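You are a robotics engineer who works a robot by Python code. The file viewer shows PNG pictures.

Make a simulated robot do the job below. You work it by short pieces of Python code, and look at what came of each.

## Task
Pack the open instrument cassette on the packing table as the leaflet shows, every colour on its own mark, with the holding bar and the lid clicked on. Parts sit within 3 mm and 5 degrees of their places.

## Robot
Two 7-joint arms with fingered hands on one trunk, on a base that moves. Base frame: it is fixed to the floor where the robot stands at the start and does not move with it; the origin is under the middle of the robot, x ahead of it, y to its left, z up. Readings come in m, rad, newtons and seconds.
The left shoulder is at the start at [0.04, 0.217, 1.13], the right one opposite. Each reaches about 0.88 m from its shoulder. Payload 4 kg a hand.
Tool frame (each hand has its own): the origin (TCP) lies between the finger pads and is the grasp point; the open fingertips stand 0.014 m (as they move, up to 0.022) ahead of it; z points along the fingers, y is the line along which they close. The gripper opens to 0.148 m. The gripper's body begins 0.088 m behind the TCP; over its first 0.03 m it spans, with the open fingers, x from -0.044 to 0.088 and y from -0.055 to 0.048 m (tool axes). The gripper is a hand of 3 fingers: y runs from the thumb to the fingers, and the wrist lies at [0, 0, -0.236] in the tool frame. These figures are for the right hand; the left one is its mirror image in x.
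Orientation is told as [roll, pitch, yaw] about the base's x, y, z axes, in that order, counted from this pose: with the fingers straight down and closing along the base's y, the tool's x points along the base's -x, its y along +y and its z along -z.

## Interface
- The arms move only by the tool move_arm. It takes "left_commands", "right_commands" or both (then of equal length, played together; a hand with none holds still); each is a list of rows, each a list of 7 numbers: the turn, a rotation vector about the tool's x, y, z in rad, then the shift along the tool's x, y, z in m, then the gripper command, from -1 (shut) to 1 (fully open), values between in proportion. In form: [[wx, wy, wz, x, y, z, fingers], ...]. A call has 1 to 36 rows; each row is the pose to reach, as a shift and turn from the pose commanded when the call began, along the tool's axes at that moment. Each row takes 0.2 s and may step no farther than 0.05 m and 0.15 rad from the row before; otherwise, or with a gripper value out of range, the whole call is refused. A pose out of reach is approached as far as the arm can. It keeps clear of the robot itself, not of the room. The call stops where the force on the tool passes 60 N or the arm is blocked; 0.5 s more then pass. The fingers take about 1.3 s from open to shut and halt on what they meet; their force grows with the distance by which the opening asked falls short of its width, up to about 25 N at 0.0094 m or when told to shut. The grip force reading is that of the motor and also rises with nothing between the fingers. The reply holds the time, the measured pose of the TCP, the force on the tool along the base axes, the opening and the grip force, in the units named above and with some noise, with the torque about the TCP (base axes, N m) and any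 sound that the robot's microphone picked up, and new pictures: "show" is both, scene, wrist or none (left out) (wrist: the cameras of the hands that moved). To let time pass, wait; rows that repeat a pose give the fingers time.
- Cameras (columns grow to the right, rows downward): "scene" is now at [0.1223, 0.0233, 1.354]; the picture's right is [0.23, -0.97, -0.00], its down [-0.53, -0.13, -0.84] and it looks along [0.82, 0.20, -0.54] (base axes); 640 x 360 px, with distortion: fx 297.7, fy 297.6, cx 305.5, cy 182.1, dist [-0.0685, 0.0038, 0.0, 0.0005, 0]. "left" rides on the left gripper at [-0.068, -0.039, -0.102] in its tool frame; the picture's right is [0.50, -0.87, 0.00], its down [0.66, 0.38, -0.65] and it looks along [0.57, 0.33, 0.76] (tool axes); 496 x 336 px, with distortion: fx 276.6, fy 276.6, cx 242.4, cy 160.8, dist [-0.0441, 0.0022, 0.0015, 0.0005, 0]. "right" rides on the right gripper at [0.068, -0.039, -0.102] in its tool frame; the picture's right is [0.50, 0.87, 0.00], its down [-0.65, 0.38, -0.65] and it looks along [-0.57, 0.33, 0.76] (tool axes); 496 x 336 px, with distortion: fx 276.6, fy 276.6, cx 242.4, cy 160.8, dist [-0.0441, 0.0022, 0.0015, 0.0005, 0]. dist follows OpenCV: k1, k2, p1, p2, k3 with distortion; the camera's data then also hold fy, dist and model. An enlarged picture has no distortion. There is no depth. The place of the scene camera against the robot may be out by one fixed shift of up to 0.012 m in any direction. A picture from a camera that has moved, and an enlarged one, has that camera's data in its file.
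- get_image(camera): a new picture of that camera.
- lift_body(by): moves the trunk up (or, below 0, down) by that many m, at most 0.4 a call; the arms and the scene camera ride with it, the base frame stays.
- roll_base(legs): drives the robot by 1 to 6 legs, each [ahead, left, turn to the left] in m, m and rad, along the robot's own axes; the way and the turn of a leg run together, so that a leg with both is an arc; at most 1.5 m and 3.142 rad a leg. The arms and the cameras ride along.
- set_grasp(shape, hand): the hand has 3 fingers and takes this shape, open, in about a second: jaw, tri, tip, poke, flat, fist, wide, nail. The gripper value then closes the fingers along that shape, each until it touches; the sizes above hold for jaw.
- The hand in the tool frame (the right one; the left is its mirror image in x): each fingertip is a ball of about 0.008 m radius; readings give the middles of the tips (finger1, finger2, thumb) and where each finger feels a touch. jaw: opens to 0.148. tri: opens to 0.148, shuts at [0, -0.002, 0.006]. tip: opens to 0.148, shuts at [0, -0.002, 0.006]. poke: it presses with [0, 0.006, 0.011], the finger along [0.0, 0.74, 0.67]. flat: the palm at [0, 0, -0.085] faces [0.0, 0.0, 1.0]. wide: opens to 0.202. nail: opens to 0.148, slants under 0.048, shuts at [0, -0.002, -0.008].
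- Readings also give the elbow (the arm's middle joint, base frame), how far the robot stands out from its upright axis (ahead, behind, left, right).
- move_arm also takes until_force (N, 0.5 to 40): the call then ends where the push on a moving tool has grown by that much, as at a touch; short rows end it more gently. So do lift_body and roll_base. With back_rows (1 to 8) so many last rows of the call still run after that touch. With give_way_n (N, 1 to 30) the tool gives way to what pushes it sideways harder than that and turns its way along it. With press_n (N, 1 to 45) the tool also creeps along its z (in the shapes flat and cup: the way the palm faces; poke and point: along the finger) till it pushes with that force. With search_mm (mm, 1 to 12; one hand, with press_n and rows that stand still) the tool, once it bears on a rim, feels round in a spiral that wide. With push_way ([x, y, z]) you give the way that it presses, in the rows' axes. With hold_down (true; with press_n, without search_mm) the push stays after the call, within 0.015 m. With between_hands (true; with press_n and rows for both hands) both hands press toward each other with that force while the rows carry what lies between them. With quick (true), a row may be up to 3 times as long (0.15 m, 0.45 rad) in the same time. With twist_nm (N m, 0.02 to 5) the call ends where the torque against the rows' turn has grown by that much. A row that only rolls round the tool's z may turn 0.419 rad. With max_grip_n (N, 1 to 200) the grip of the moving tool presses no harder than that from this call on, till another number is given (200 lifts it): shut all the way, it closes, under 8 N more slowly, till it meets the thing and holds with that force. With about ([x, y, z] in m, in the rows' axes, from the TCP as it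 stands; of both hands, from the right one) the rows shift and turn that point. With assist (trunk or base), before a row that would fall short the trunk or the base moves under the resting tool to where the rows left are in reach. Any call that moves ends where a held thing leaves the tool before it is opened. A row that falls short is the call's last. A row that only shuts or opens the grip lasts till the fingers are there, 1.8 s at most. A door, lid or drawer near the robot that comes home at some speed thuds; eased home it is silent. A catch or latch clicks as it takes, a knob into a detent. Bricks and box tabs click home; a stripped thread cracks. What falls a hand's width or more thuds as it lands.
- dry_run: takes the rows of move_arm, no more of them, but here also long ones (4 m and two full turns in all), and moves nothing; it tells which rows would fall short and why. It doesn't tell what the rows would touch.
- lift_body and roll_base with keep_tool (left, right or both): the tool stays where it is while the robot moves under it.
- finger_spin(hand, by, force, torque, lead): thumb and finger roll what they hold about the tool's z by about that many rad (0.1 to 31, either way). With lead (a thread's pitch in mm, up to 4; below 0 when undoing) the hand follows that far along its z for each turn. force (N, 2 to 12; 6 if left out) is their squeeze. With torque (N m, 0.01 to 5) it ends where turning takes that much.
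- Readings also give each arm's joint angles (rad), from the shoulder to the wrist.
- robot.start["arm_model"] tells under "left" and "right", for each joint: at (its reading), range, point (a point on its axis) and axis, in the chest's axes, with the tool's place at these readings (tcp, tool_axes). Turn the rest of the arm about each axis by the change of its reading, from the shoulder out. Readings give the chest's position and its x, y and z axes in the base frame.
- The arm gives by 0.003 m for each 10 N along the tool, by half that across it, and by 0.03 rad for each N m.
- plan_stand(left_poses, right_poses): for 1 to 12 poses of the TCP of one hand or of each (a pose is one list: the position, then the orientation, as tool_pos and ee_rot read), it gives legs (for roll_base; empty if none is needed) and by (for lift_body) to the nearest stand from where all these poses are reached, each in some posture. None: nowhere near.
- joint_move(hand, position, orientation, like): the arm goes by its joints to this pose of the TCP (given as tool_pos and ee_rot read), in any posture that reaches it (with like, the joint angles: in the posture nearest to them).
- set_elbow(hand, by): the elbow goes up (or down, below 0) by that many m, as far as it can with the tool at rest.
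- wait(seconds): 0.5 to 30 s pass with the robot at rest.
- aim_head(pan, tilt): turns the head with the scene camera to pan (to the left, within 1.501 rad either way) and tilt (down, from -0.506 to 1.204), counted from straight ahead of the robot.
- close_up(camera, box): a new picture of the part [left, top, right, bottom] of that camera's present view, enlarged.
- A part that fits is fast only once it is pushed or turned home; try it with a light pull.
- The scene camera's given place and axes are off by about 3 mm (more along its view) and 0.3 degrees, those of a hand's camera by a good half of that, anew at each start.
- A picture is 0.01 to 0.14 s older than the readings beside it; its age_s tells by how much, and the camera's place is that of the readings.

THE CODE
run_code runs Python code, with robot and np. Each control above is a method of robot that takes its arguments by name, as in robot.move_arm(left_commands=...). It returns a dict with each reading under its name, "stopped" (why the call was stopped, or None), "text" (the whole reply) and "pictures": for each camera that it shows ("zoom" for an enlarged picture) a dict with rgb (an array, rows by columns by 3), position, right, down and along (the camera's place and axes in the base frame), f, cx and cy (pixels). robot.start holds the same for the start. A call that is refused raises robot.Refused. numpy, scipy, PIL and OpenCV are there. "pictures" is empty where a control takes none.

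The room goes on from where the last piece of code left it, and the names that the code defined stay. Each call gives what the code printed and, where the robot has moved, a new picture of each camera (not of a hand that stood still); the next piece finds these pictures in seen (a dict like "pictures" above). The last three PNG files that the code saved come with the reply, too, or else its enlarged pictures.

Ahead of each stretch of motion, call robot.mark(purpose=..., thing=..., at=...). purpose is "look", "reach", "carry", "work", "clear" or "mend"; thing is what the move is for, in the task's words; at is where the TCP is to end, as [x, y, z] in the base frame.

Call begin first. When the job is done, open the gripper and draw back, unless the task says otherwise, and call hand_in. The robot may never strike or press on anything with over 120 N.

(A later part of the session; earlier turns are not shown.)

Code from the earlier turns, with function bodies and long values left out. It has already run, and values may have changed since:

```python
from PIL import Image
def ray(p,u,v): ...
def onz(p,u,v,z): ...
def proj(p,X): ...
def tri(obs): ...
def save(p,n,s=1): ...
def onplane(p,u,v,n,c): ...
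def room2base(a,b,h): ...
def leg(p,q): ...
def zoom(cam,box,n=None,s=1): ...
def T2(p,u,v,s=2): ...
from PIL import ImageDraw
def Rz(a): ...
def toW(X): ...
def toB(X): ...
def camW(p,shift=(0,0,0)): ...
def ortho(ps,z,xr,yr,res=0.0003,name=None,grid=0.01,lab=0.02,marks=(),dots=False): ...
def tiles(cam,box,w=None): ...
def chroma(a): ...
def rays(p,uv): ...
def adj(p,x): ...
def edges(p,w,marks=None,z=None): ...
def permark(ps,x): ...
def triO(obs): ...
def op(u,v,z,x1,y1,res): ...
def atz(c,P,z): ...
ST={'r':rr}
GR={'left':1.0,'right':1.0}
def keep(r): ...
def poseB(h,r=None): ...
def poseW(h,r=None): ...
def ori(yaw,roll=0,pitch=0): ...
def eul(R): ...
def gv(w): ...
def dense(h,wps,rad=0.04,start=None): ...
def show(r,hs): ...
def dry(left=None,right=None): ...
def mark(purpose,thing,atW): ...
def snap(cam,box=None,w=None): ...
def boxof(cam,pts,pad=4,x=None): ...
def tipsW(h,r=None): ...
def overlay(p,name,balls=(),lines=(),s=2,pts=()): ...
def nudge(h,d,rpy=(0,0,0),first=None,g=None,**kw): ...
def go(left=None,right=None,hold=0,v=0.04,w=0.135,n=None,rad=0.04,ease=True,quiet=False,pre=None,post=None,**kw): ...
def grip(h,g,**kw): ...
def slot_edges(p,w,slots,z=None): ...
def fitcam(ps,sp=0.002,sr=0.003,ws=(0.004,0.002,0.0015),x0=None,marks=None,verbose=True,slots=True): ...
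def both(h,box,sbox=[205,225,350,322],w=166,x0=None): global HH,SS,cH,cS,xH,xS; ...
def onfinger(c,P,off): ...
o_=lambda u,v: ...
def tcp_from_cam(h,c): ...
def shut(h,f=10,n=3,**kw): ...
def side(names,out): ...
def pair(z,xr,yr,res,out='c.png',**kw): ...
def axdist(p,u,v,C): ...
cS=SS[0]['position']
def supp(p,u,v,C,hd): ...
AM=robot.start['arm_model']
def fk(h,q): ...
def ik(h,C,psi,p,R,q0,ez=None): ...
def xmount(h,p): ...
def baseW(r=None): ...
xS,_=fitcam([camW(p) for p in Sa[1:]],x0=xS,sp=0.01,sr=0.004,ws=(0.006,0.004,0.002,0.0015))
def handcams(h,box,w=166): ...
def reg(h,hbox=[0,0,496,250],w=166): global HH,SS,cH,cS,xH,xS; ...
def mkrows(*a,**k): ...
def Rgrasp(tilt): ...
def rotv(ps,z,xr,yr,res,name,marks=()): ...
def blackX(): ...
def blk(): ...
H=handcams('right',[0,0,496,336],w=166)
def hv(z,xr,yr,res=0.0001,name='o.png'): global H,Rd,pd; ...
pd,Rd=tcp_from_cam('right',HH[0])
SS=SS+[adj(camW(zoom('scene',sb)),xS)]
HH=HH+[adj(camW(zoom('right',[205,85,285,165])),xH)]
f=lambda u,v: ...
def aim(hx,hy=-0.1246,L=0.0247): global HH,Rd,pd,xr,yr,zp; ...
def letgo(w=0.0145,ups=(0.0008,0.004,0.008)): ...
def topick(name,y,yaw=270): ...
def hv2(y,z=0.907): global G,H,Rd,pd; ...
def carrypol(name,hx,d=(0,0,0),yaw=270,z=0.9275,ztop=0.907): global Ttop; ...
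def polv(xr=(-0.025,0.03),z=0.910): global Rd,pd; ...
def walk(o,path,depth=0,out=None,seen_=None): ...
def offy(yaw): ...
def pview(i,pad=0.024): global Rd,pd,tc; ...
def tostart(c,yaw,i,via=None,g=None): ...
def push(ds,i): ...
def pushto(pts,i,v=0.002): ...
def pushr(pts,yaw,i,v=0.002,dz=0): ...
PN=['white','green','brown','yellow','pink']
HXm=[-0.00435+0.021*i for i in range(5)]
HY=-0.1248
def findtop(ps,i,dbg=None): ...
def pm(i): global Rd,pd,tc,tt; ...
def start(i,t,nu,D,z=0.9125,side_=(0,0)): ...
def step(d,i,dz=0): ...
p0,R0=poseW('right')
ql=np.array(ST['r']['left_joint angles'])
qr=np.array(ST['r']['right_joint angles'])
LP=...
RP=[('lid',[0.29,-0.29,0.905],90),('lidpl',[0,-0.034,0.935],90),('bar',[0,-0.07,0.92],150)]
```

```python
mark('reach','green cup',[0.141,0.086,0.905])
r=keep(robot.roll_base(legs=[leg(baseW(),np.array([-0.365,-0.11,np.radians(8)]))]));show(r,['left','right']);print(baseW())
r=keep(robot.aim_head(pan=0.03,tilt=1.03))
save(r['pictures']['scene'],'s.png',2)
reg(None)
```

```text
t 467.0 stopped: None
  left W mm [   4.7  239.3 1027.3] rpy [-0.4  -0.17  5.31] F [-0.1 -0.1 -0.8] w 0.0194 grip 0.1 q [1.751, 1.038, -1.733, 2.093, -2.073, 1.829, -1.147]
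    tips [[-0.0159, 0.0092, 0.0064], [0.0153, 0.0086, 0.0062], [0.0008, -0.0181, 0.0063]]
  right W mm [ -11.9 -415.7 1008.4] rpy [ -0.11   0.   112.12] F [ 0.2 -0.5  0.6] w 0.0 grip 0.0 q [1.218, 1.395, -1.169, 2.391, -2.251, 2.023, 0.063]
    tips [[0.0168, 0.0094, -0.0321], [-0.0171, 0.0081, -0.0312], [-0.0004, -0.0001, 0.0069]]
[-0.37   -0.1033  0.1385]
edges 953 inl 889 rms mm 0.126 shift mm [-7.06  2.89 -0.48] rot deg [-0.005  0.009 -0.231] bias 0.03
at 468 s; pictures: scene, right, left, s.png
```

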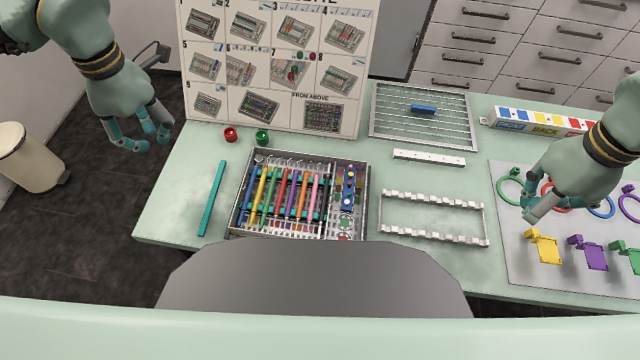

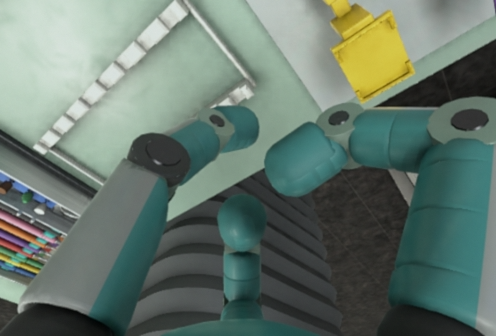

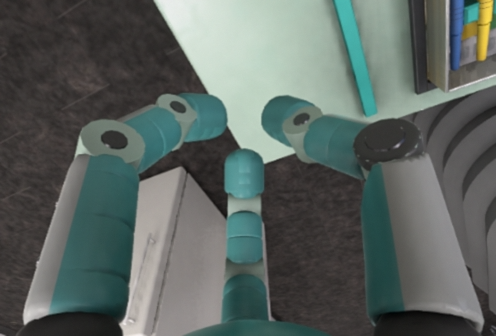

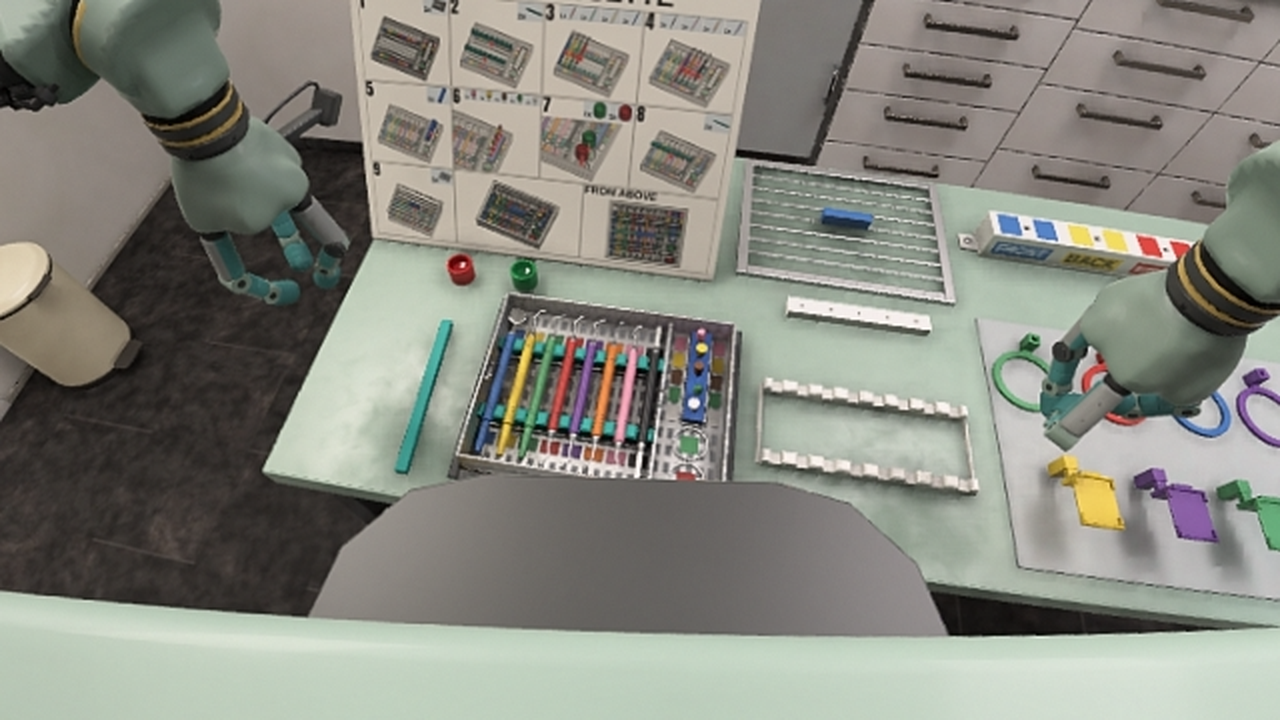

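```python
sb=boxof('scene',[[x,y,0.89] for x in(0.11,0.17) for y in(0.06,0.19)],pad=0)
S2=[adj(camW(q),xS) for q in snap('scene',sb)]
ortho(S2,0.9025,(0.10,0.175),(0.055,0.19),0.00015,'a.png',grid=0.005,lab=0.01)
sb=boxof('scene',[[x,y,0.885] for x in(-0.115,0.075) for y in(0.13,0.18)],pad=0)
S3_=[adj(camW(q),xS) for q in snap('scene',sb)]
ortho(S3_,0.8875,(-0.12,0.08),(0.125,0.185),0.0002,'b.png')
sb=boxof('scene',[[x,y,0.885] for x in(0.18,0.40) for y in(-0.155,-0.425)],pad=0)
S4_=[adj(camW(q),xS) for q in snap('scene',sb)]
ortho(S4_,0.887,(0.17,0.41),(-0.435,-0.145),0.0003,'d.png');print(cS)
```

```text
[-0.2796 -0.0869  1.4278]
at 468 s; pictures: a.png, b.png, d.png
```

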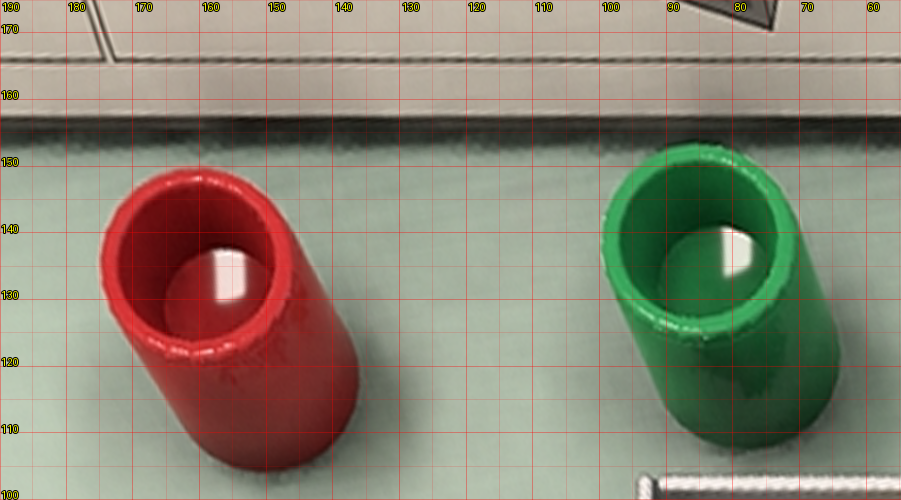

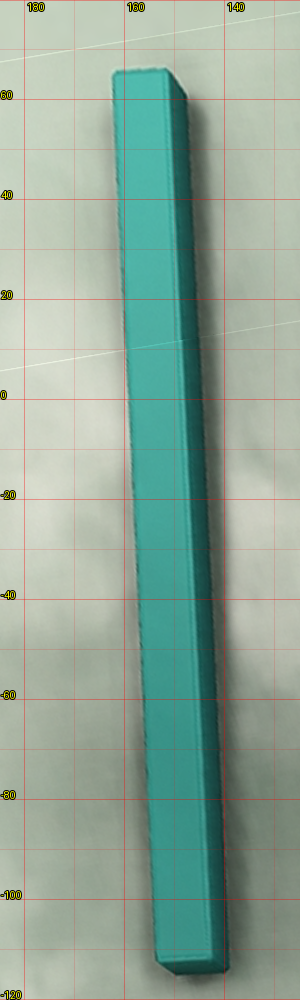

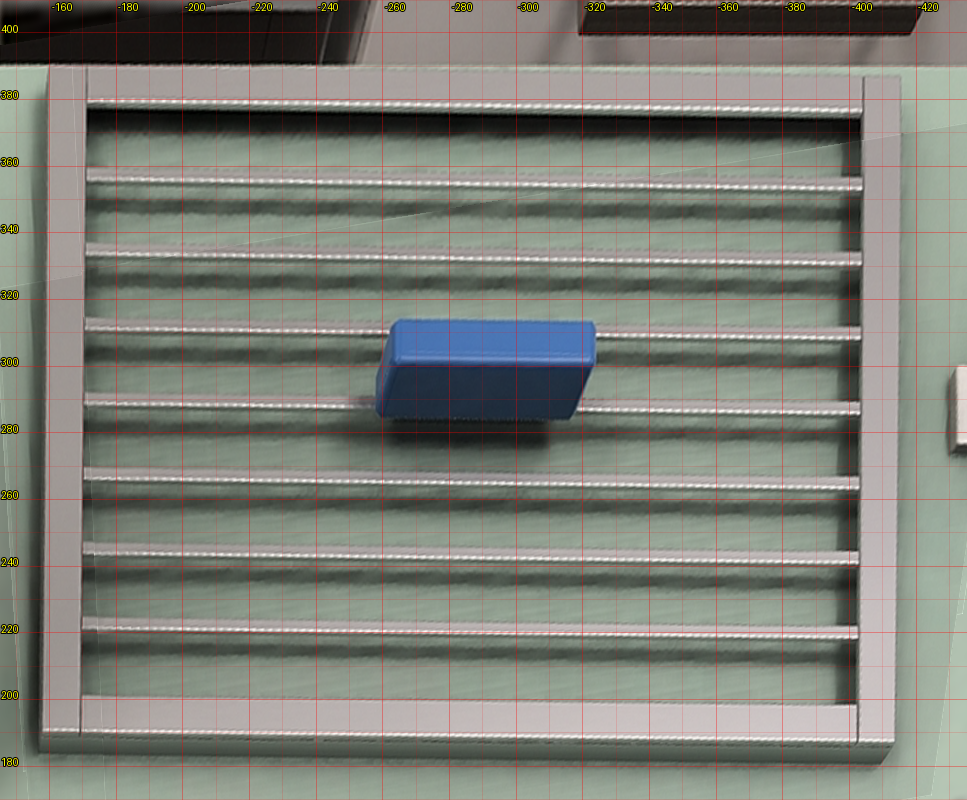

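```python
wp=[(np.array([0.10,0.13,0.985]),ori(95),gv(0.036)),(np.array([0.138,0.086,0.95]),ori(120),None),(np.array([0.138,0.085,0.928]),ori(120),None)]
r=dry(left=wp+[(np.array([0.138,0.085,0.905]),ori(120),None)]);assert 'every row' in r['text']
r=go(left=wp,v=0.03,rad=0.02,hold=1)
def lv(z,xr,yr,res=0.00012,marks=(),box=[60,0,430,280],w=124):
    global H,pd,Rd
    H=handcams('left',box,w=w);pd,Rd=tcp_from_cam('left',H[0]);print('derived',np.round(pd*1e3,1),np.round(eul(Rd),2),'cam',np.round(H[0]['position']*1e3,1))
    ortho(H,z,xr,yr,res,'o.png',marks=[pd[:2]]+list(marks),grid=0.005,lab=0.01)
lv(0.9025,(0.085,0.19),(0.03,0.14),0.00014)
```

```text
18 every row is in reach
left fingertips at the last pose, as now bent (base frame): [[0.662, 0.179, 0.9], [0.655, 0.21, 0.9], [0.632, 0.189, 0.9]]
t 472.4 stopped: None
  left W mm [136.7  84.4 927.7] rpy [ -0.11   0.06 120.03] F [-0.1 -0.   0.3] w 0.0347 grip 0.0 q [1.346, 0.466, -1.468, 1.58, -2.389, 1.909, 0.871]
    tips [[-0.022, 0.0128, 0.0065], [0.0218, 0.0118, 0.0061], [-0.0004, -0.0264, 0.0058]]
  | left joints allow a turn about the tool's z of: [4.014, -2.443]
derived [136.1  84.5 927.2] [ -0.09  -0.06 119.95] cam [ 135.9  162.7 1029.3]
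at 472 s; pictures: scene, left, o.png
```

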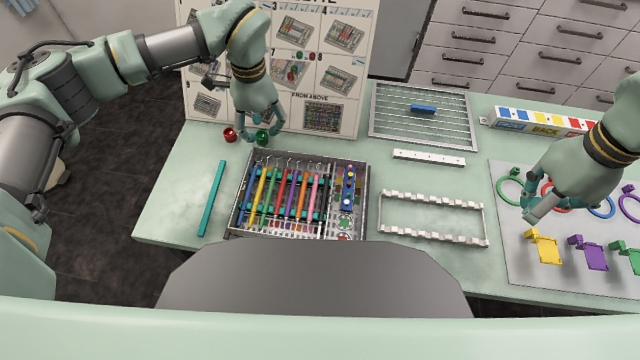

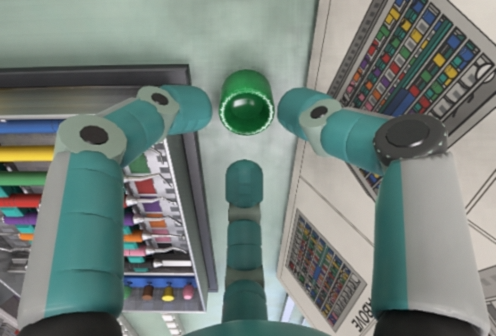

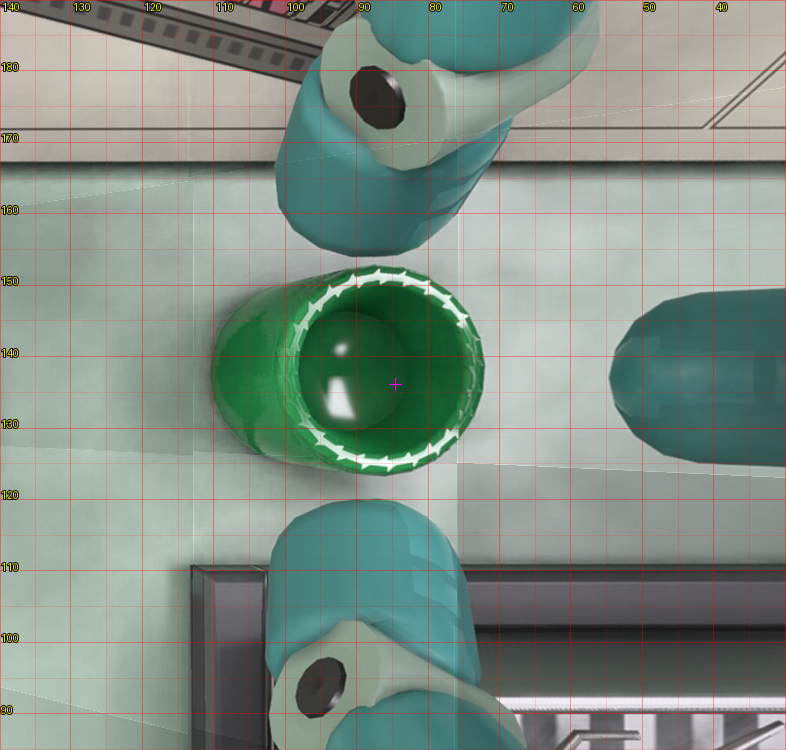

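```python
r=nudge('left',[1.0,0.3,-20.5],first=-6,until_force=2,v=0.005)
lv(0.903,(0.095,0.18),(0.04,0.13),0.00014)
```

```text
t 474.0 stopped: None
  left W mm [139.6  83.5 906.1] rpy [ -0.06  -0.06 119.86] F [-0.4  0.7 -0.1] w 0.0347 grip 0.0 q [1.311, 0.454, -1.475, 1.546, -2.403, 1.871, 0.871]
    tips [[-0.022, 0.0128, 0.0065], [0.0218, 0.0118, 0.0061], [-0.0004, -0.0264, 0.0058]]
  | left joints allow a turn about the tool's z of: [4.014, -2.443]
derived [140.5  82.4 905.8] [ -0.12   0.04 119.91] cam [ 140.2  160.8 1007.8]
at 474 s; pictures: scene, left, o.png
```

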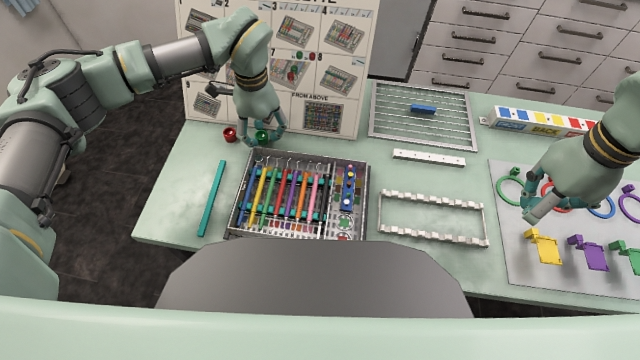

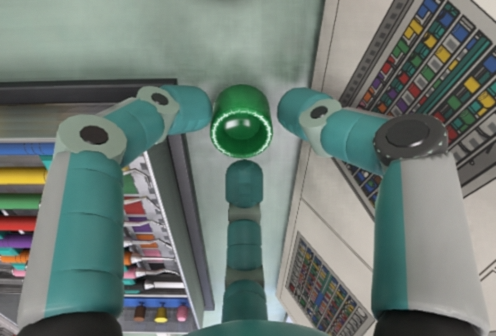

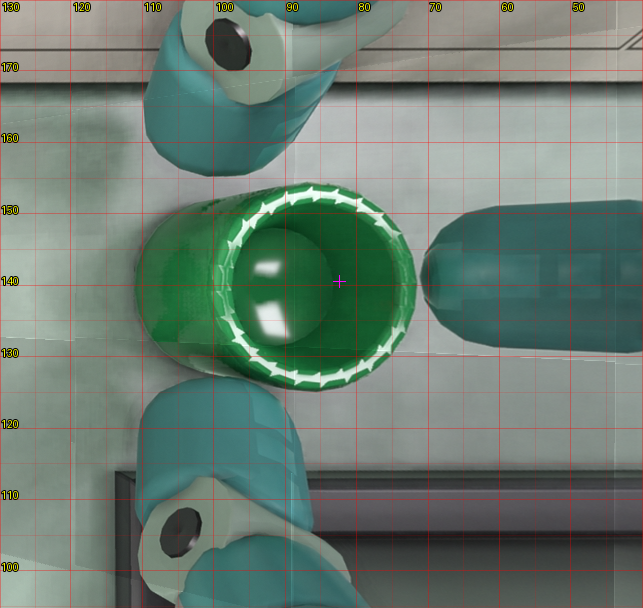

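```python
r=shut('left',4,n=4)
assert 'left_touch' in r
lv(0.903,(0.095,0.18),(0.04,0.13),0.00014)
mark('carry','green cup',[-0.037,-0.1245,0.915])
p0,R0=poseW('left');R1=ori(150)
c=np.array([-0.0371,-0.1245,0.932])-R1@np.array([-0.002,-0.0015,0])
wp=[(p0+np.array([0,0,0.025]),R0,None),(p0+np.array([-0.012,-0.012,0.05]),ori(122),None),(np.r_[c[:2]+[0.012,0.014],0.955],ori(148),None),(c,R1,None)]
r=dry(left=wp);assert 'every row' in r['text']
r=go(left=wp,v=0.028,rad=0.015,hold=1)
def cupv(cx,cy=-0.1245,dz=0.003):
    global pd,Rd
    reg('left',[0,0,496,280],w=124);pd,Rd=tcp_from_cam('left',HH[0])
    xr=(cx-0.03,cx+0.03);yr=(cy-0.03,cy+0.03)
    ortho(HH,pd[2]-dz,xr,yr,0.00012,'t1.png',marks=[(cx,cy)],grid=0.005,lab=0.01)
    ortho(HH,pd[2]-dz-0.023,xr,yr,0.00012,'t2.png',marks=[(cx,cy)],grid=0.005,lab=0.01)
    ortho(SS,pd[2]-dz,xr,yr,0.00012,'t3.png',marks=[(cx,cy)],grid=0.005,lab=0.01)
    for n in('t1.png','t2.png','t3.png'):
        im=Image.open(n);d_=ImageDraw.Draw(im);R_=(14.4 if n!='t2.png' else 13.9)/0.12;d_.ellipse([250-R_,250-R_,250+R_,250+R_],outline=(255,0,255));im.save(n)
    side(['t1.png','t2.png','t3.png'],'c.png')
cupv(-0.0371)
```

```text
t 475.1 stopped: None
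  left W mm [139.7  83.7 906.1] rpy [ -0.11  -0.06 119.86] F [-0.5  0.6  0. ] w 0.0243 grip 4.0 q [1.311, 0.454, -1.475, 1.546, -2.403, 1.871, 0.873]
    tips [[-0.018, 0.0101, 0.0063], [0.0167, 0.01, 0.0056], [0.0006, -0.0206, 0.0052]]
  | left_mean force: [-0.04, 0.04, -0.04]
  | left_touch: [[-0.0131, 0.006, 0.0057], [0.0126, 0.0062, 0.0063], [-0.0018, -0.0151, 0.006]]
  | right_mean force: [0.17, -0.16, -0.01]
  | left joints allow a turn about the tool's z of: [4.014, -2.443]
derived [140.6  82.6 905.8] [ -0.14   0.07 119.92] cam [ 140.2  161.  1007.8]
10 every row is in reach
left fingertips at the last pose, as now bent (base frame): [[0.899, 0.335, 0.928], [0.875, 0.361, 0.928], [0.864, 0.327, 0.928]]
t 478.3 stopped: None
  left W mm [ -37.2 -124.8  934.4] rpy [ -0.06   0.23 149.94] F [ 0.3 -0.5  0.1] w 0.0247 grip 3.9 q [1.288, 0.054, -1.534, 2.005, -2.55, 2.108, 2.117]
    tips [[-0.0179, 0.0094, 0.0058], [0.0174, 0.0087, 0.0058], [0.0006, -0.0206, 0.0052]]
  | left_touch: [[-0.0134, 0.0063, 0.0063], [0.0123, 0.0055, 0.0072], [-0.0003, -0.0153, 0.0061]]
  | left joints allow a turn about the tool's z of: [5.585, -1.047]
edges 609 inl 572 rms mm 0.138 shift mm [-7.21  3.44 -0.54] rot deg [-0.055 -0.011 -0.233] bias 0.05
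edges 198 inl 193 rms mm 0.069 shift mm [-0.72 -0.38 -0.87] rot deg [0.01  0.051 0.028] bias -0.03
derived tcp [ -37.2 -125.9  933.4] [ -0.03   0.2  150.12] dx [-0.2  0.5 -0.9] cS [-0.279  -0.0886  1.4261] cH [-0.0771 -0.0581  1.0351]
at 478 s; pictures: scene, left, o.png, c.png
```

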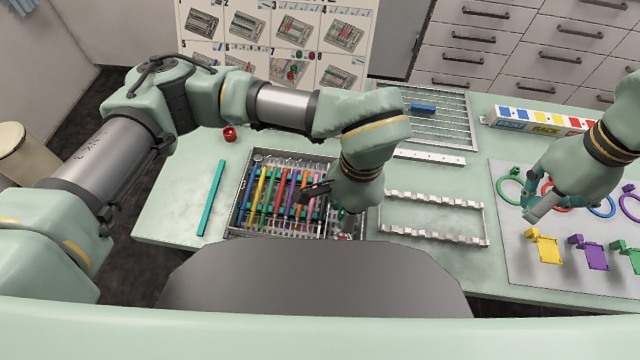

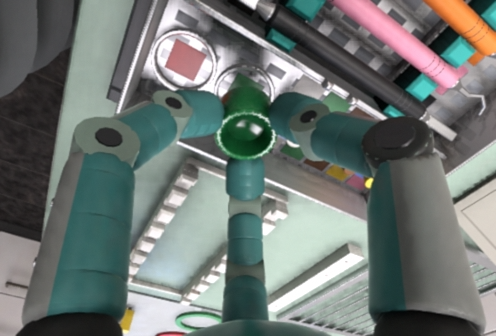

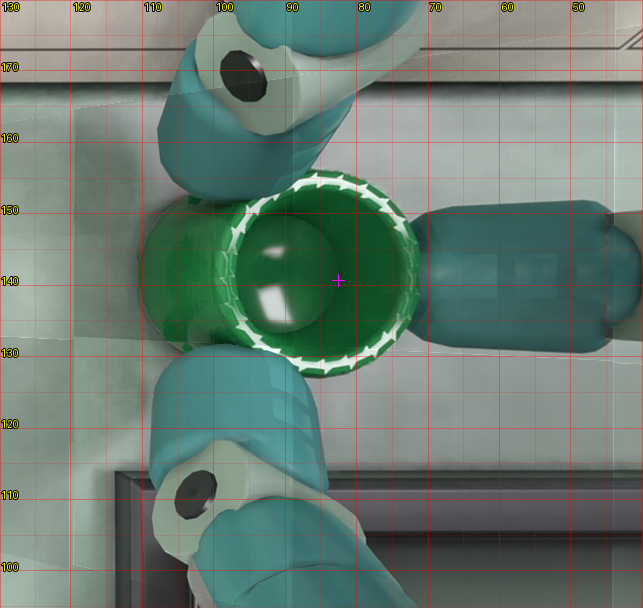

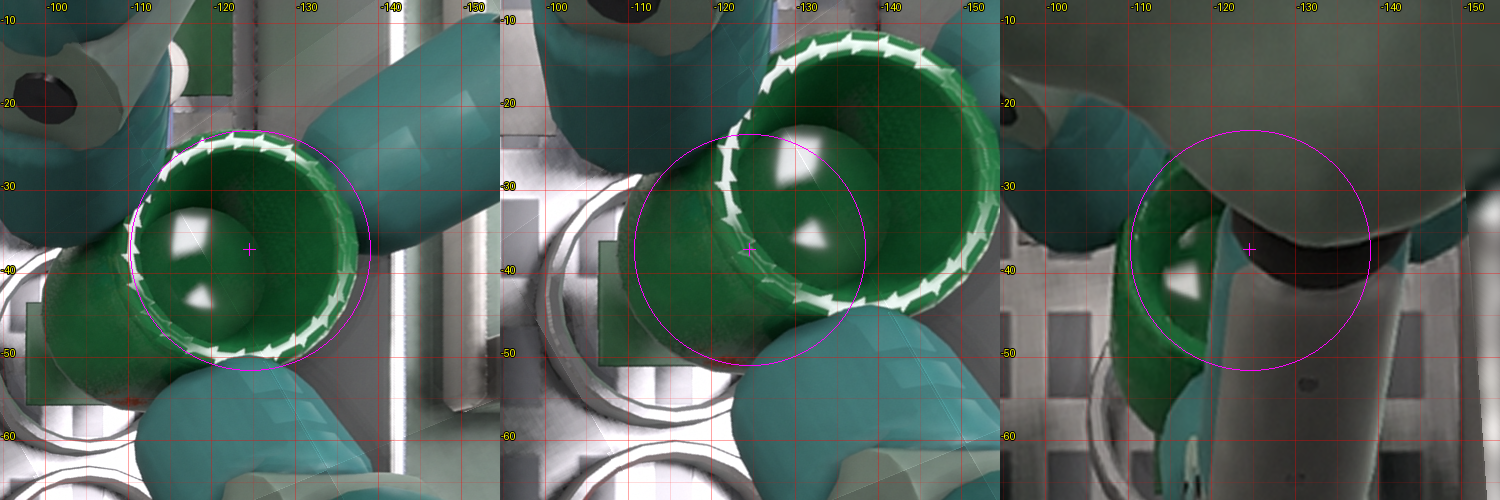

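```python
r=nudge('left',[0.3,-1.5,-25],first=-5,until_force=1.5,v=0.004)
cupv(-0.0371)
```

```text
t 480.3 stopped: stopped in row 8 (left hand): the force on the tool changed by as much as was asked; the commanded pose now lies on the row's line, as far along as the tool got
  left W mm [ -36.3 -125.9  918.2] rpy [  0.     0.23 149.94] F [-0.1  0.8  0.1] w 0.0247 grip 3.7 q [1.26, 0.054, -1.562, 1.986, -2.569, 2.075, 2.119]
    tips [[-0.0179, 0.0094, 0.0058], [0.0174, 0.0087, 0.0058], [0.0001, -0.0217, 0.0059]]
  | left_touch: [[-0.0127, 0.0048, 0.0053], [0.0145, 0.0069, 0.0063], [-0.0012, -0.0153, 0.0062]]
  | left joints allow a turn about the tool's z of: [5.585, -1.047]
  | stopped in row 8 (left hand): the force on the tool changed by as much as was asked; the commanded pose now lies on the row's line, as far along as the tool got
edges 623 inl 571 rms mm 0.134 shift mm [-7.12  3.77 -0.26] rot deg [-0.088  0.015 -0.225] bias 0.04
edges 151 inl 143 rms mm 0.073 shift mm [-0.65 -1.42 -1.  ] rot deg [-0.055 -0.001 -0.015] bias -0.03
derived tcp [ -36.3 -127.7  916.7] [ -0.     0.18 150.13] dx [-0.1 -0.6 -1. ] cS [-0.2787 -0.0886  1.427 ] cH [-0.0761 -0.0599  1.0185]
at 480 s; pictures: scene, left, c.png
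```

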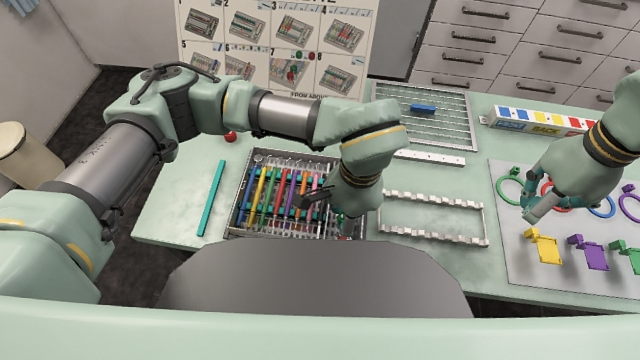

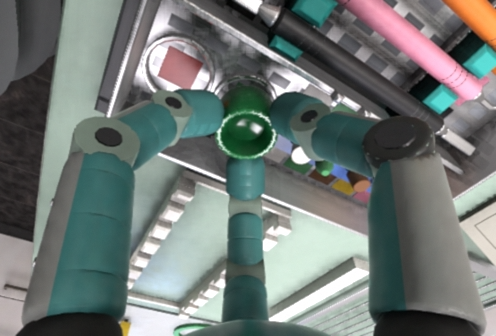

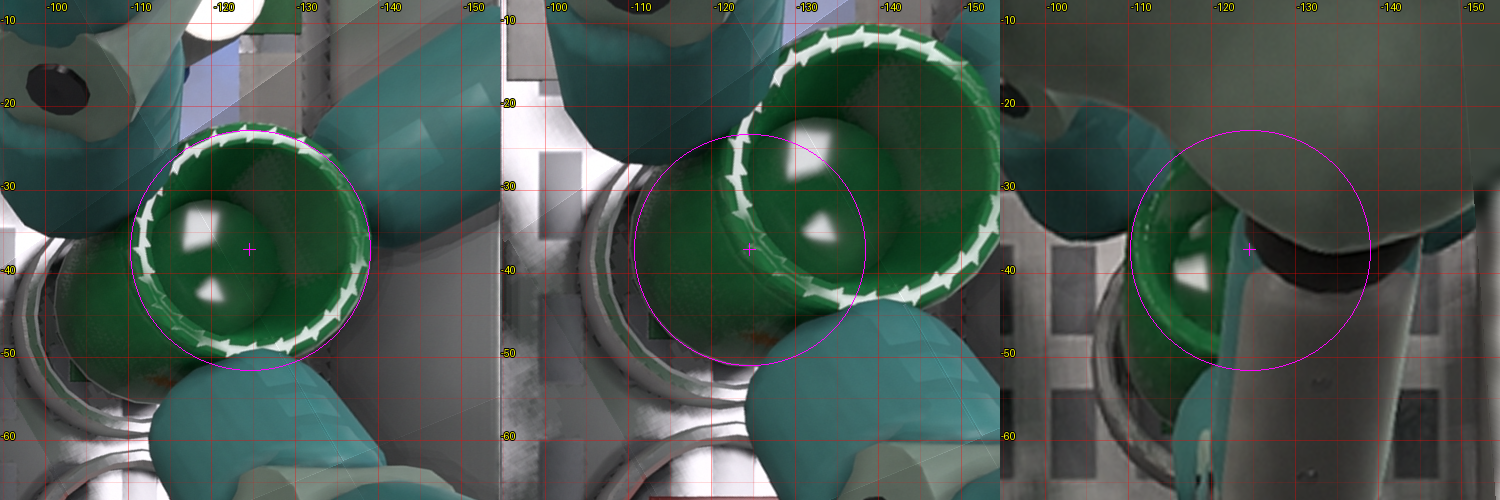

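```python
def letgoL(w,pre=0.001,ups=(0.0012,0.005,0.010)):
    p0,R0=poseW('left');g=gv(w)
    rows=([[0,0,0,*map(float,R0.T@np.array([0,0,pre])),-1]] if pre else [])+[[0,0,0,*map(float,R0.T@np.array([0,0,u])),g] for u in ups]
    r=keep(robot.move_arm(left_commands=rows));GR['left']=g;show(r,['left']);return r
mark('clear','green cup',[-0.036,-0.126,0.93])
r=letgoL(0.032)
def cupv2(cx,cy=-0.1245):
    global pd,Rd
    reg('left',[0,0,496,280],w=124);pd,Rd=tcp_from_cam('left',HH[0])
    xr=(cx-0.03,cx+0.03);yr=(cy-0.03,cy+0.03)
    ortho(HH,0.9063,xr,yr,0.00012,'t1.png',marks=[(cx,cy)],grid=0.005,lab=0.01)
    ortho(SS,0.9063,xr,yr,0.00012,'t3.png',marks=[(cx,cy)],grid=0.005,lab=0.01)
    for n in('t1.png','t3.png'):
        im=Image.open(n);d_=ImageDraw.Draw(im);R_=14.4/0.12;d_.ellipse([250-R_,250-R_,250+R_,250+R_],outline=(255,0,255));im.save(n)
    side(['t1.png','t3.png'],'c.png')
cupv2(-0.0371)
```

```text
t 481.9 stopped: None
  left W mm [ -36.7 -127.7  927.3] rpy [  0.     0.23 149.94] F [-0.  -0.3 -0.2] w 0.0302 grip 0.0 q [1.276, 0.051, -1.548, 1.995, -2.555, 2.089, 2.122]
    tips [[-0.0209, 0.0119, 0.0059], [0.021, 0.0118, 0.0057], [-0.0001, -0.0241, 0.0055]]
  | left joints allow a turn about the tool's z of: [5.585, -1.047]
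edges 614 inl 575 rms mm 0.138 shift mm [-7.08  3.73 -0.21] rot deg [-0.096  0.014 -0.232] bias 0.04
edges 163 inl 159 rms mm 0.077 shift mm [-0.61 -1.87 -0.16] rot deg [0.011 0.047 0.029] bias -0.03
derived tcp [ -37.3 -128.5  926. ] [  0.02   0.19 150.06] dx [-0.1 -1.  -0.2] cS [-0.2789 -0.0884  1.4272] cH [-0.0771 -0.0605  1.0277]
at 482 s; pictures: scene, left, c.png
```

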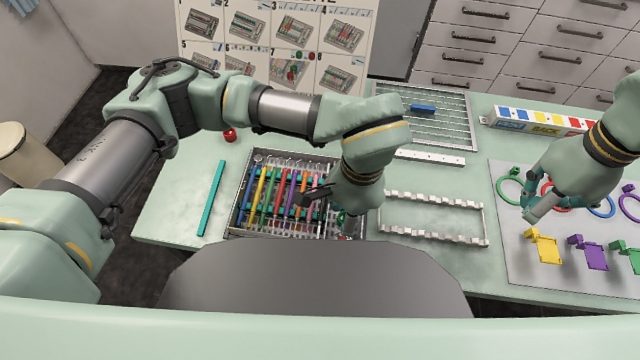

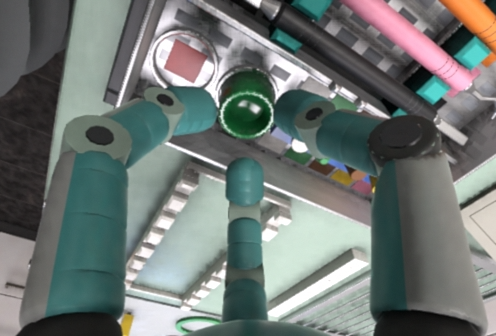

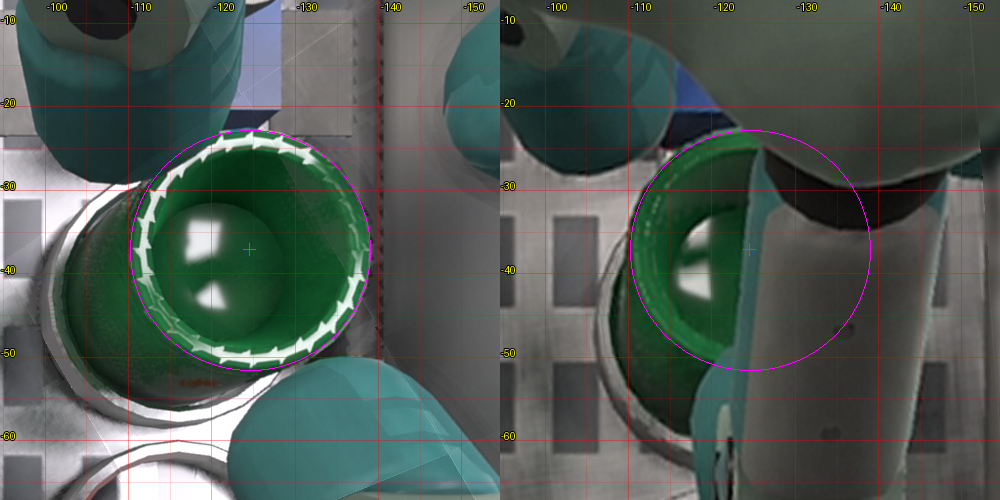

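```python
mark('reach','red cup',[0.1355,0.158,0.906])
p0,R0=poseW('left');R1=ori(145)
c=np.array([0.1352,0.1608,0.926])-R1@np.array([-0.002,-0.0015,0])
wp=[(np.r_[p0[:2],0.95],R0,GR['left']),(np.r_[c[:2]+[-0.01,-0.015],0.952],R1,gv(0.037)),(c,R1,None)]
r=dry(left=wp);assert 'every row' in r['text']
r=go(left=wp,v=0.035,rad=0.015,hold=1)
lv(0.903,(0.09,0.18),(0.115,0.205),0.00014);print((pd+Rd@np.array([-0.002,-0.0015,0]))*1e3)
```

```text
11 every row is in reach
left fingertips at the last pose, as now bent (base frame): [[0.652, 0.112, 0.921], [0.626, 0.145, 0.921], [0.61, 0.106, 0.921]]
t 485.1 stopped: None
  left W mm [135.5 161.  928.9] rpy [ -0.11  -0.11 145.3 ] F [-0.3 -0.6 -0.4] w 0.0346 grip 0.0 q [1.398, 0.62, -1.541, 1.58, -2.283, 1.813, 1.222]
    tips [[-0.0214, 0.0135, 0.0061], [0.0216, 0.0132, 0.0064], [-0.0006, -0.0259, 0.0064]]
  | left joints allow a turn about the tool's z of: [4.363, -2.094]
derived [136.2 160.  928.3] [ -0.11  -0.22 145.34] cam [ 102.6  230.4 1030.6]
[135.3885 162.3685 928.2791]
at 485 s; pictures: scene, left, o.png
```

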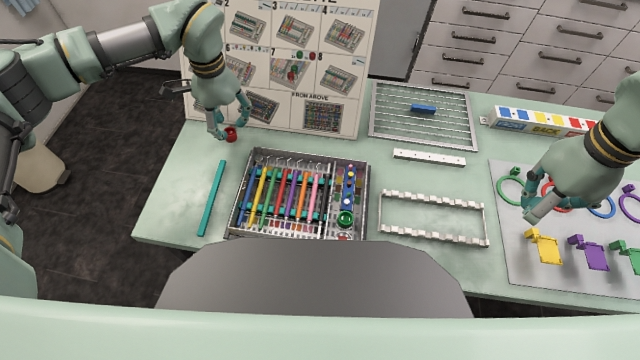

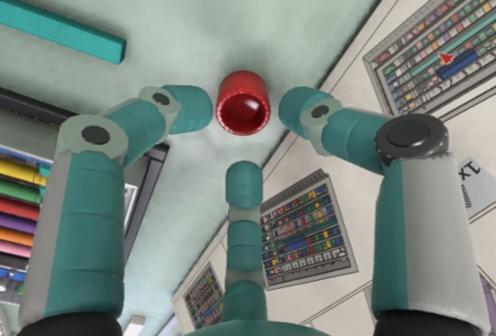

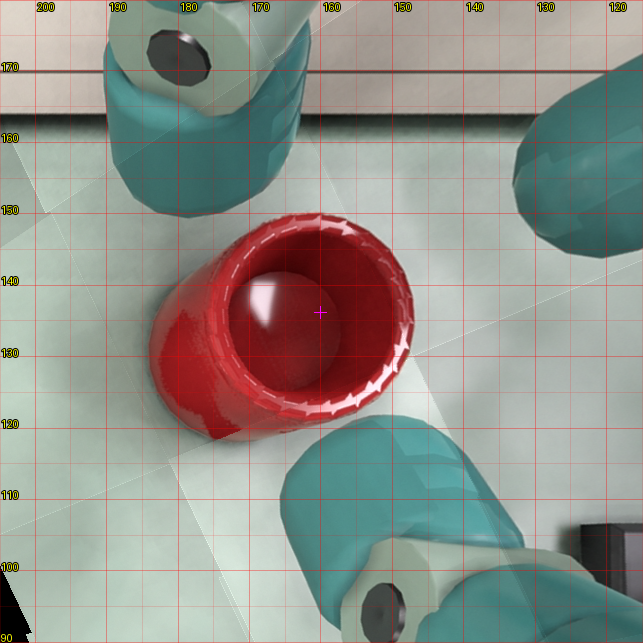

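```python
r=nudge('left',[-0.7,-0.4,-21.7],first=-6,until_force=2,v=0.005)
lv(0.903,(0.09,0.18),(0.115,0.205),0.00014);print((pd+Rd@np.array([-0.002,-0.0015,0]))*1e3)
```

```text
t 486.9 stopped: None
  left W mm [135.7 160.4 905.5] rpy [  0.    -0.11 145.47] F [-1.2  0.8  0.4] w 0.0346 grip 0.1 q [1.356, 0.609, -1.545, 1.557, -2.299, 1.775, 1.23]
    tips [[-0.0214, 0.0135, 0.0061], [0.0216, 0.0132, 0.0064], [-0.0006, -0.0259, 0.0064]]
  | left joints allow a turn about the tool's z of: [4.363, -2.094]
derived [134.9 159.4 905.9] [ -0.03  -0.26 145.38] cam [ 101.5  229.8 1008.2]
[134.1169 161.7295 905.8879]
at 487 s; pictures: scene, left, o.png
```

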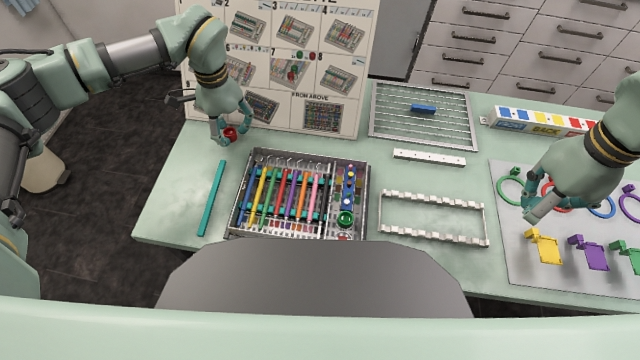

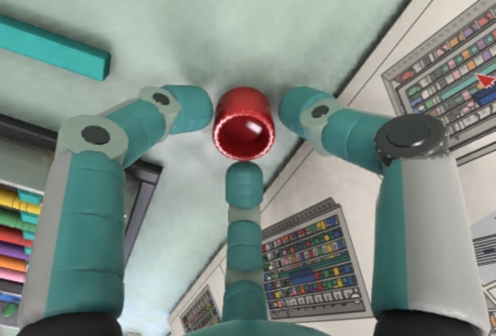

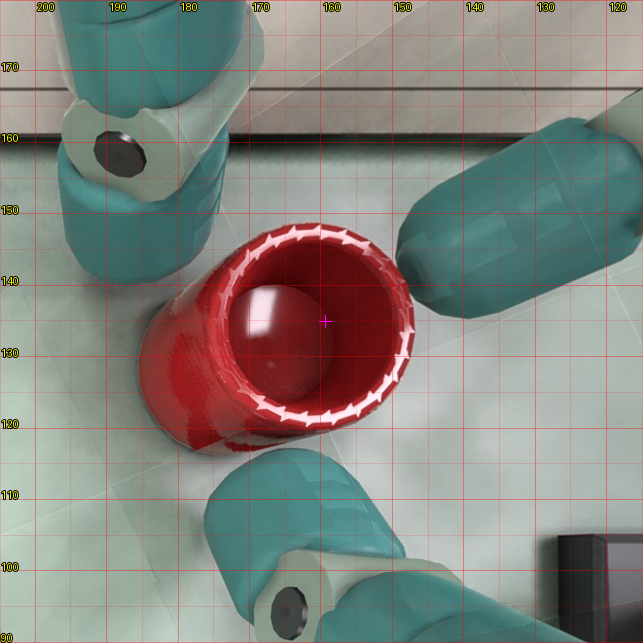

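```python
r=shut('left',4,n=4)
assert 'left_touch' in r
mark('carry','red cup',[-0.075,-0.1245,0.919])
p0,R0=poseW('left');R1=ori(90)
c=np.array([-0.0751,-0.1245,0.934])-R1@np.array([-0.002,-0.0018,0])+np.array([0,0.001,0])
wp=[(p0+np.array([0,0,0.02]),R0,None),(p0+np.array([-0.02,-0.02,0.048]),ori(141),None),(np.r_[c[:2]+[0.012,0.016],0.956],ori(93),None),(c,R1,None)]
r=dry(left=wp+[(c-[0,0,0.02],R1,None)]);assert 'every row' in r['text']
r=go(left=wp,v=0.028,rad=0.015,hold=1)
cupv(-0.0751)
```

```text
t 488.0 stopped: None
  left W mm [135.7 160.3 905.4] rpy [ -0.06  -0.23 145.3 ] F [ 0.2  0.3 -0.8] w 0.0245 grip 2.9 q [1.356, 0.609, -1.545, 1.557, -2.299, 1.775, 1.232]
    tips [[-0.017, 0.0099, 0.0064], [0.0181, 0.0095, 0.0061], [-0.0001, -0.0203, 0.0056]]
  | left_mean force: [-0.03, -0.29, 0.07]
  | left_touch: [[-0.0122, 0.0068, 0.0062], [0.0119, 0.0081, 0.0064], [-0.0009, -0.0155, 0.0054]]
  | right_mean force: [-0.13, 0.09, 0.1]
  | left joints allow a turn about the tool's z of: [4.363, -2.094]
13 every row is in reach
left fingertips at the last pose, as now bent (base frame): [[0.924, 0.31, 0.909], [0.934, 0.344, 0.909], [0.899, 0.336, 0.909]]
t 491.8 stopped: None
  left W mm [ -79.9 -126.8  932.4] rpy [ 0.11 -0.06 90.06] F [ 0.3  0.2 -0.8] w 0.0245 grip 3.0 q [1.401, 0.016, -1.677, 2.122, -2.388, 1.906, 1.363]
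    tips [[-0.017, 0.0099, 0.0064], [0.0175, 0.0102, 0.0059], [-0.0001, -0.0203, 0.0056]]
  | left_touch: [[-0.0122, 0.0069, 0.0057], [0.0126, 0.0081, 0.0061], [-0.0011, -0.0155, 0.0068]]
  | left joints allow a turn about the tool's z of: [4.712, -2.094]
edges 602 inl 551 rms mm 0.143 shift mm [-7.1   3.4  -0.56] rot deg [-0.052 -0.    -0.226] bias 0.04
edges 70 inl 68 rms mm 0.036 shift mm [ 0.1   0.67 -0.57] rot deg [ 0.018 -0.02   0.009] bias -0.04
derived tcp [ -80.3 -128.3  933.1] [ 0.05 -0.02 90.  ] dx [ 1.1  0.7 -0.6] cS [-0.2789 -0.0889  1.4268] cH [-0.0412 -0.0603  1.0351]
at 492 s; pictures: scene, left, c.png
```

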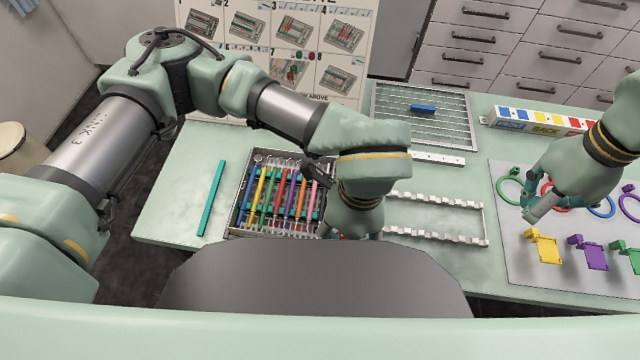

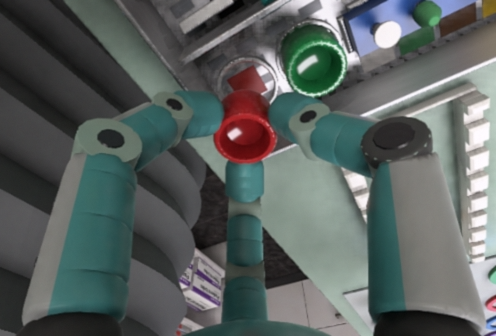

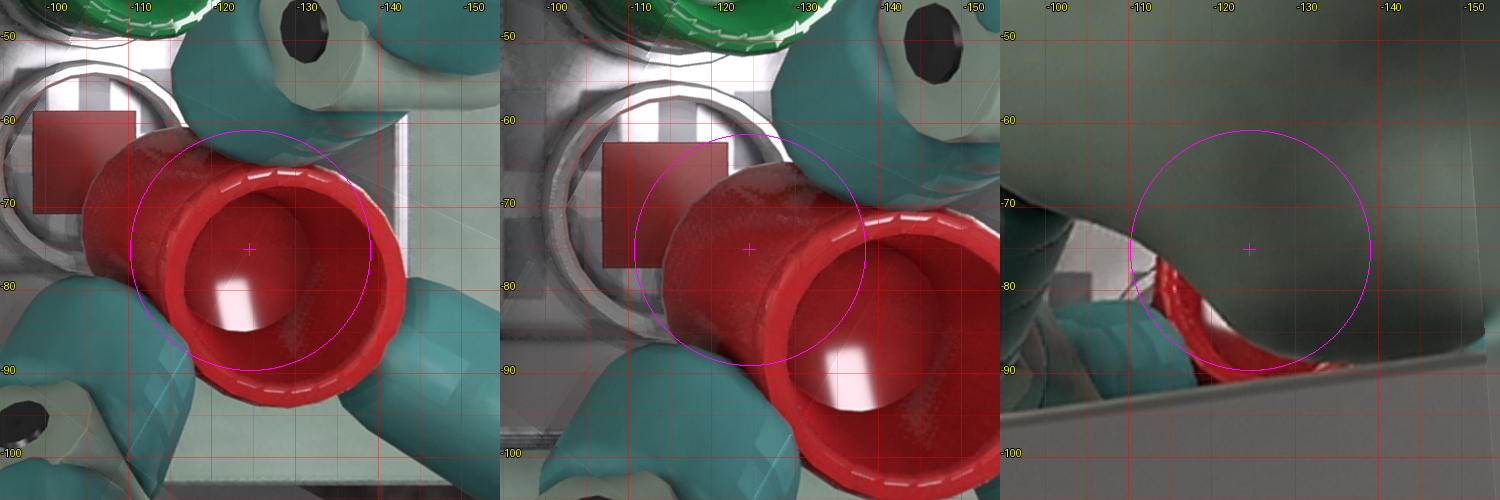

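```python
r=nudge('left',[3.7,3.5,-20],first=-2,until_force=1.5,v=0.003)
cupv(-0.0751)
```

```text
t 494.1 stopped: stopped in row 9 (left hand): the force on the tool changed by as much as was asked; the commanded pose now lies on the row's line, as far along as the tool got
  left W mm [ -73.5 -123.5  921.7] rpy [ 0.11  0.06 90.06] F [-0.8  0.2  0.1] w 0.025 grip 4.1 q [1.386, 0.037, -1.7, 2.11, -2.403, 1.881, 1.347]
    tips [[-0.017, 0.0099, 0.0064], [0.0179, 0.0096, 0.006], [-0.0001, -0.0203, 0.0056]]
  | left_touch: [[-0.0116, 0.0067, 0.0054], [0.0119, 0.0078, 0.006], [-0.0011, -0.0171, 0.0083]]
  | left joints allow a turn about the tool's z of: [4.712, -2.094]
  | stopped in row 9 (left hand): the force on the tool changed by as much as was asked; the commanded pose now lies on the row's line, as far along as the tool got
edges 596 inl 544 rms mm 0.143 shift mm [-7.28  3.31 -0.75] rot deg [-0.044 -0.019 -0.224] bias 0.04
edges 65 inl 55 rms mm 0.054 shift mm [-0.9   0.89  0.22] rot deg [ 0.023 -0.004  0.045] bias -0.02
derived tcp [ -74.4 -123.3  921.6] [ 0.1  -0.02 90.05] dx [0.1 0.9 0.2] cS [-0.279  -0.0889  1.4267] cH [-0.0353 -0.0553  1.0235]
at 494 s; pictures: scene, left, c.png
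```

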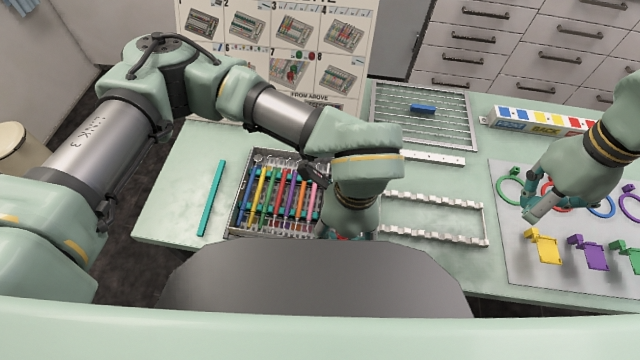

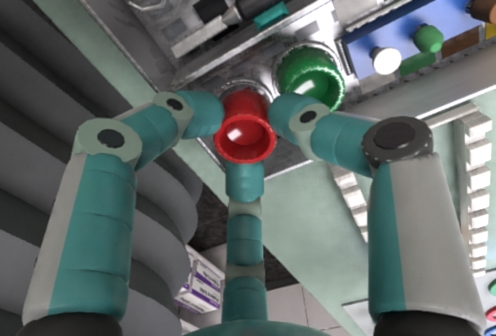

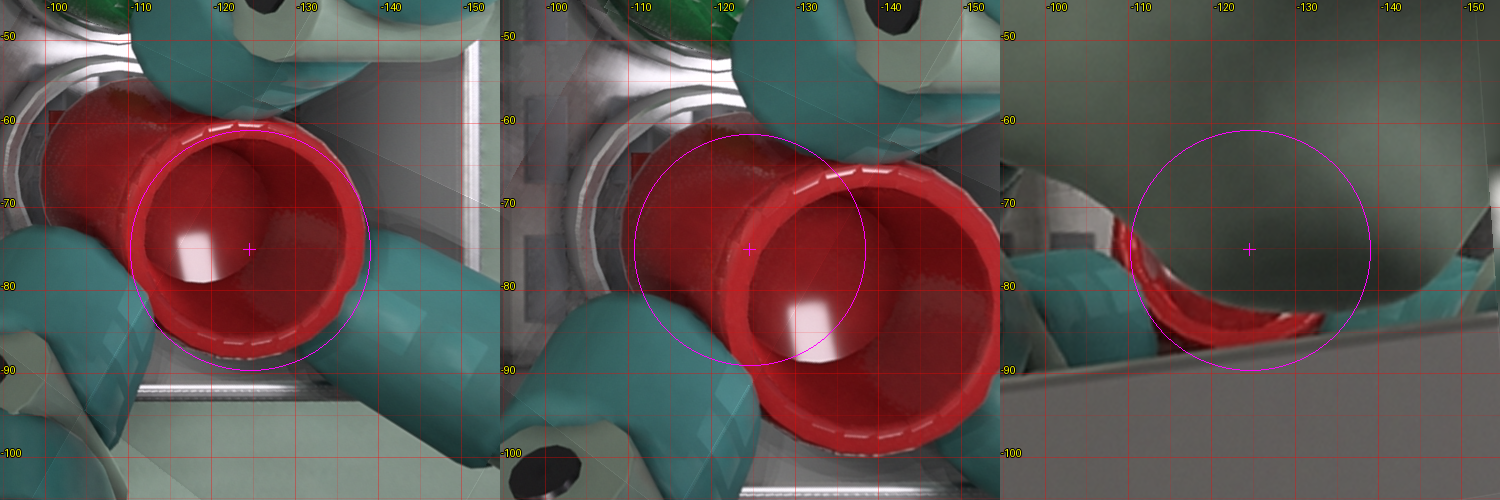

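```python
r=nudge('left',[-1.5,-0.8,0.6],until_force=3,v=0.001)
cupv(-0.0751)
```

```text
t 495.3 stopped: None
  left W mm [ -75.6 -122.9  923.3] rpy [ 0.11  0.06 90.06] F [-0.1  0.3 -0.5] w 0.0242 grip 4.5 q [1.384, 0.031, -1.7, 2.112, -2.405, 1.883, 1.354]
    tips [[-0.017, 0.0099, 0.0064], [0.0179, 0.0096, 0.006], [-0.0001, -0.0203, 0.0056]]
  | left_touch: [[-0.0116, 0.0074, 0.0061], [0.0114, 0.0082, 0.006], [-0.0017, -0.0149, 0.0057]]
  | left joints allow a turn about the tool's z of: [4.712, -2.094]
edges 594 inl 546 rms mm 0.144 shift mm [-7.34  3.27 -0.75] rot deg [-0.045 -0.026 -0.228] bias 0.05
edges 54 inl 51 rms mm 0.082 shift mm [-0.79  0.47  0.41] rot deg [ 0.002 -0.012 -0.021] bias -0.03
derived tcp [ -76.6 -124.4  921.5] [ 0.14 -0.06 90.05] dx [0.2 0.5 0.4] cS [-0.2792 -0.0889  1.4267] cH [-0.0374 -0.0565  1.0235]
at 495 s; pictures: scene, c.png
```

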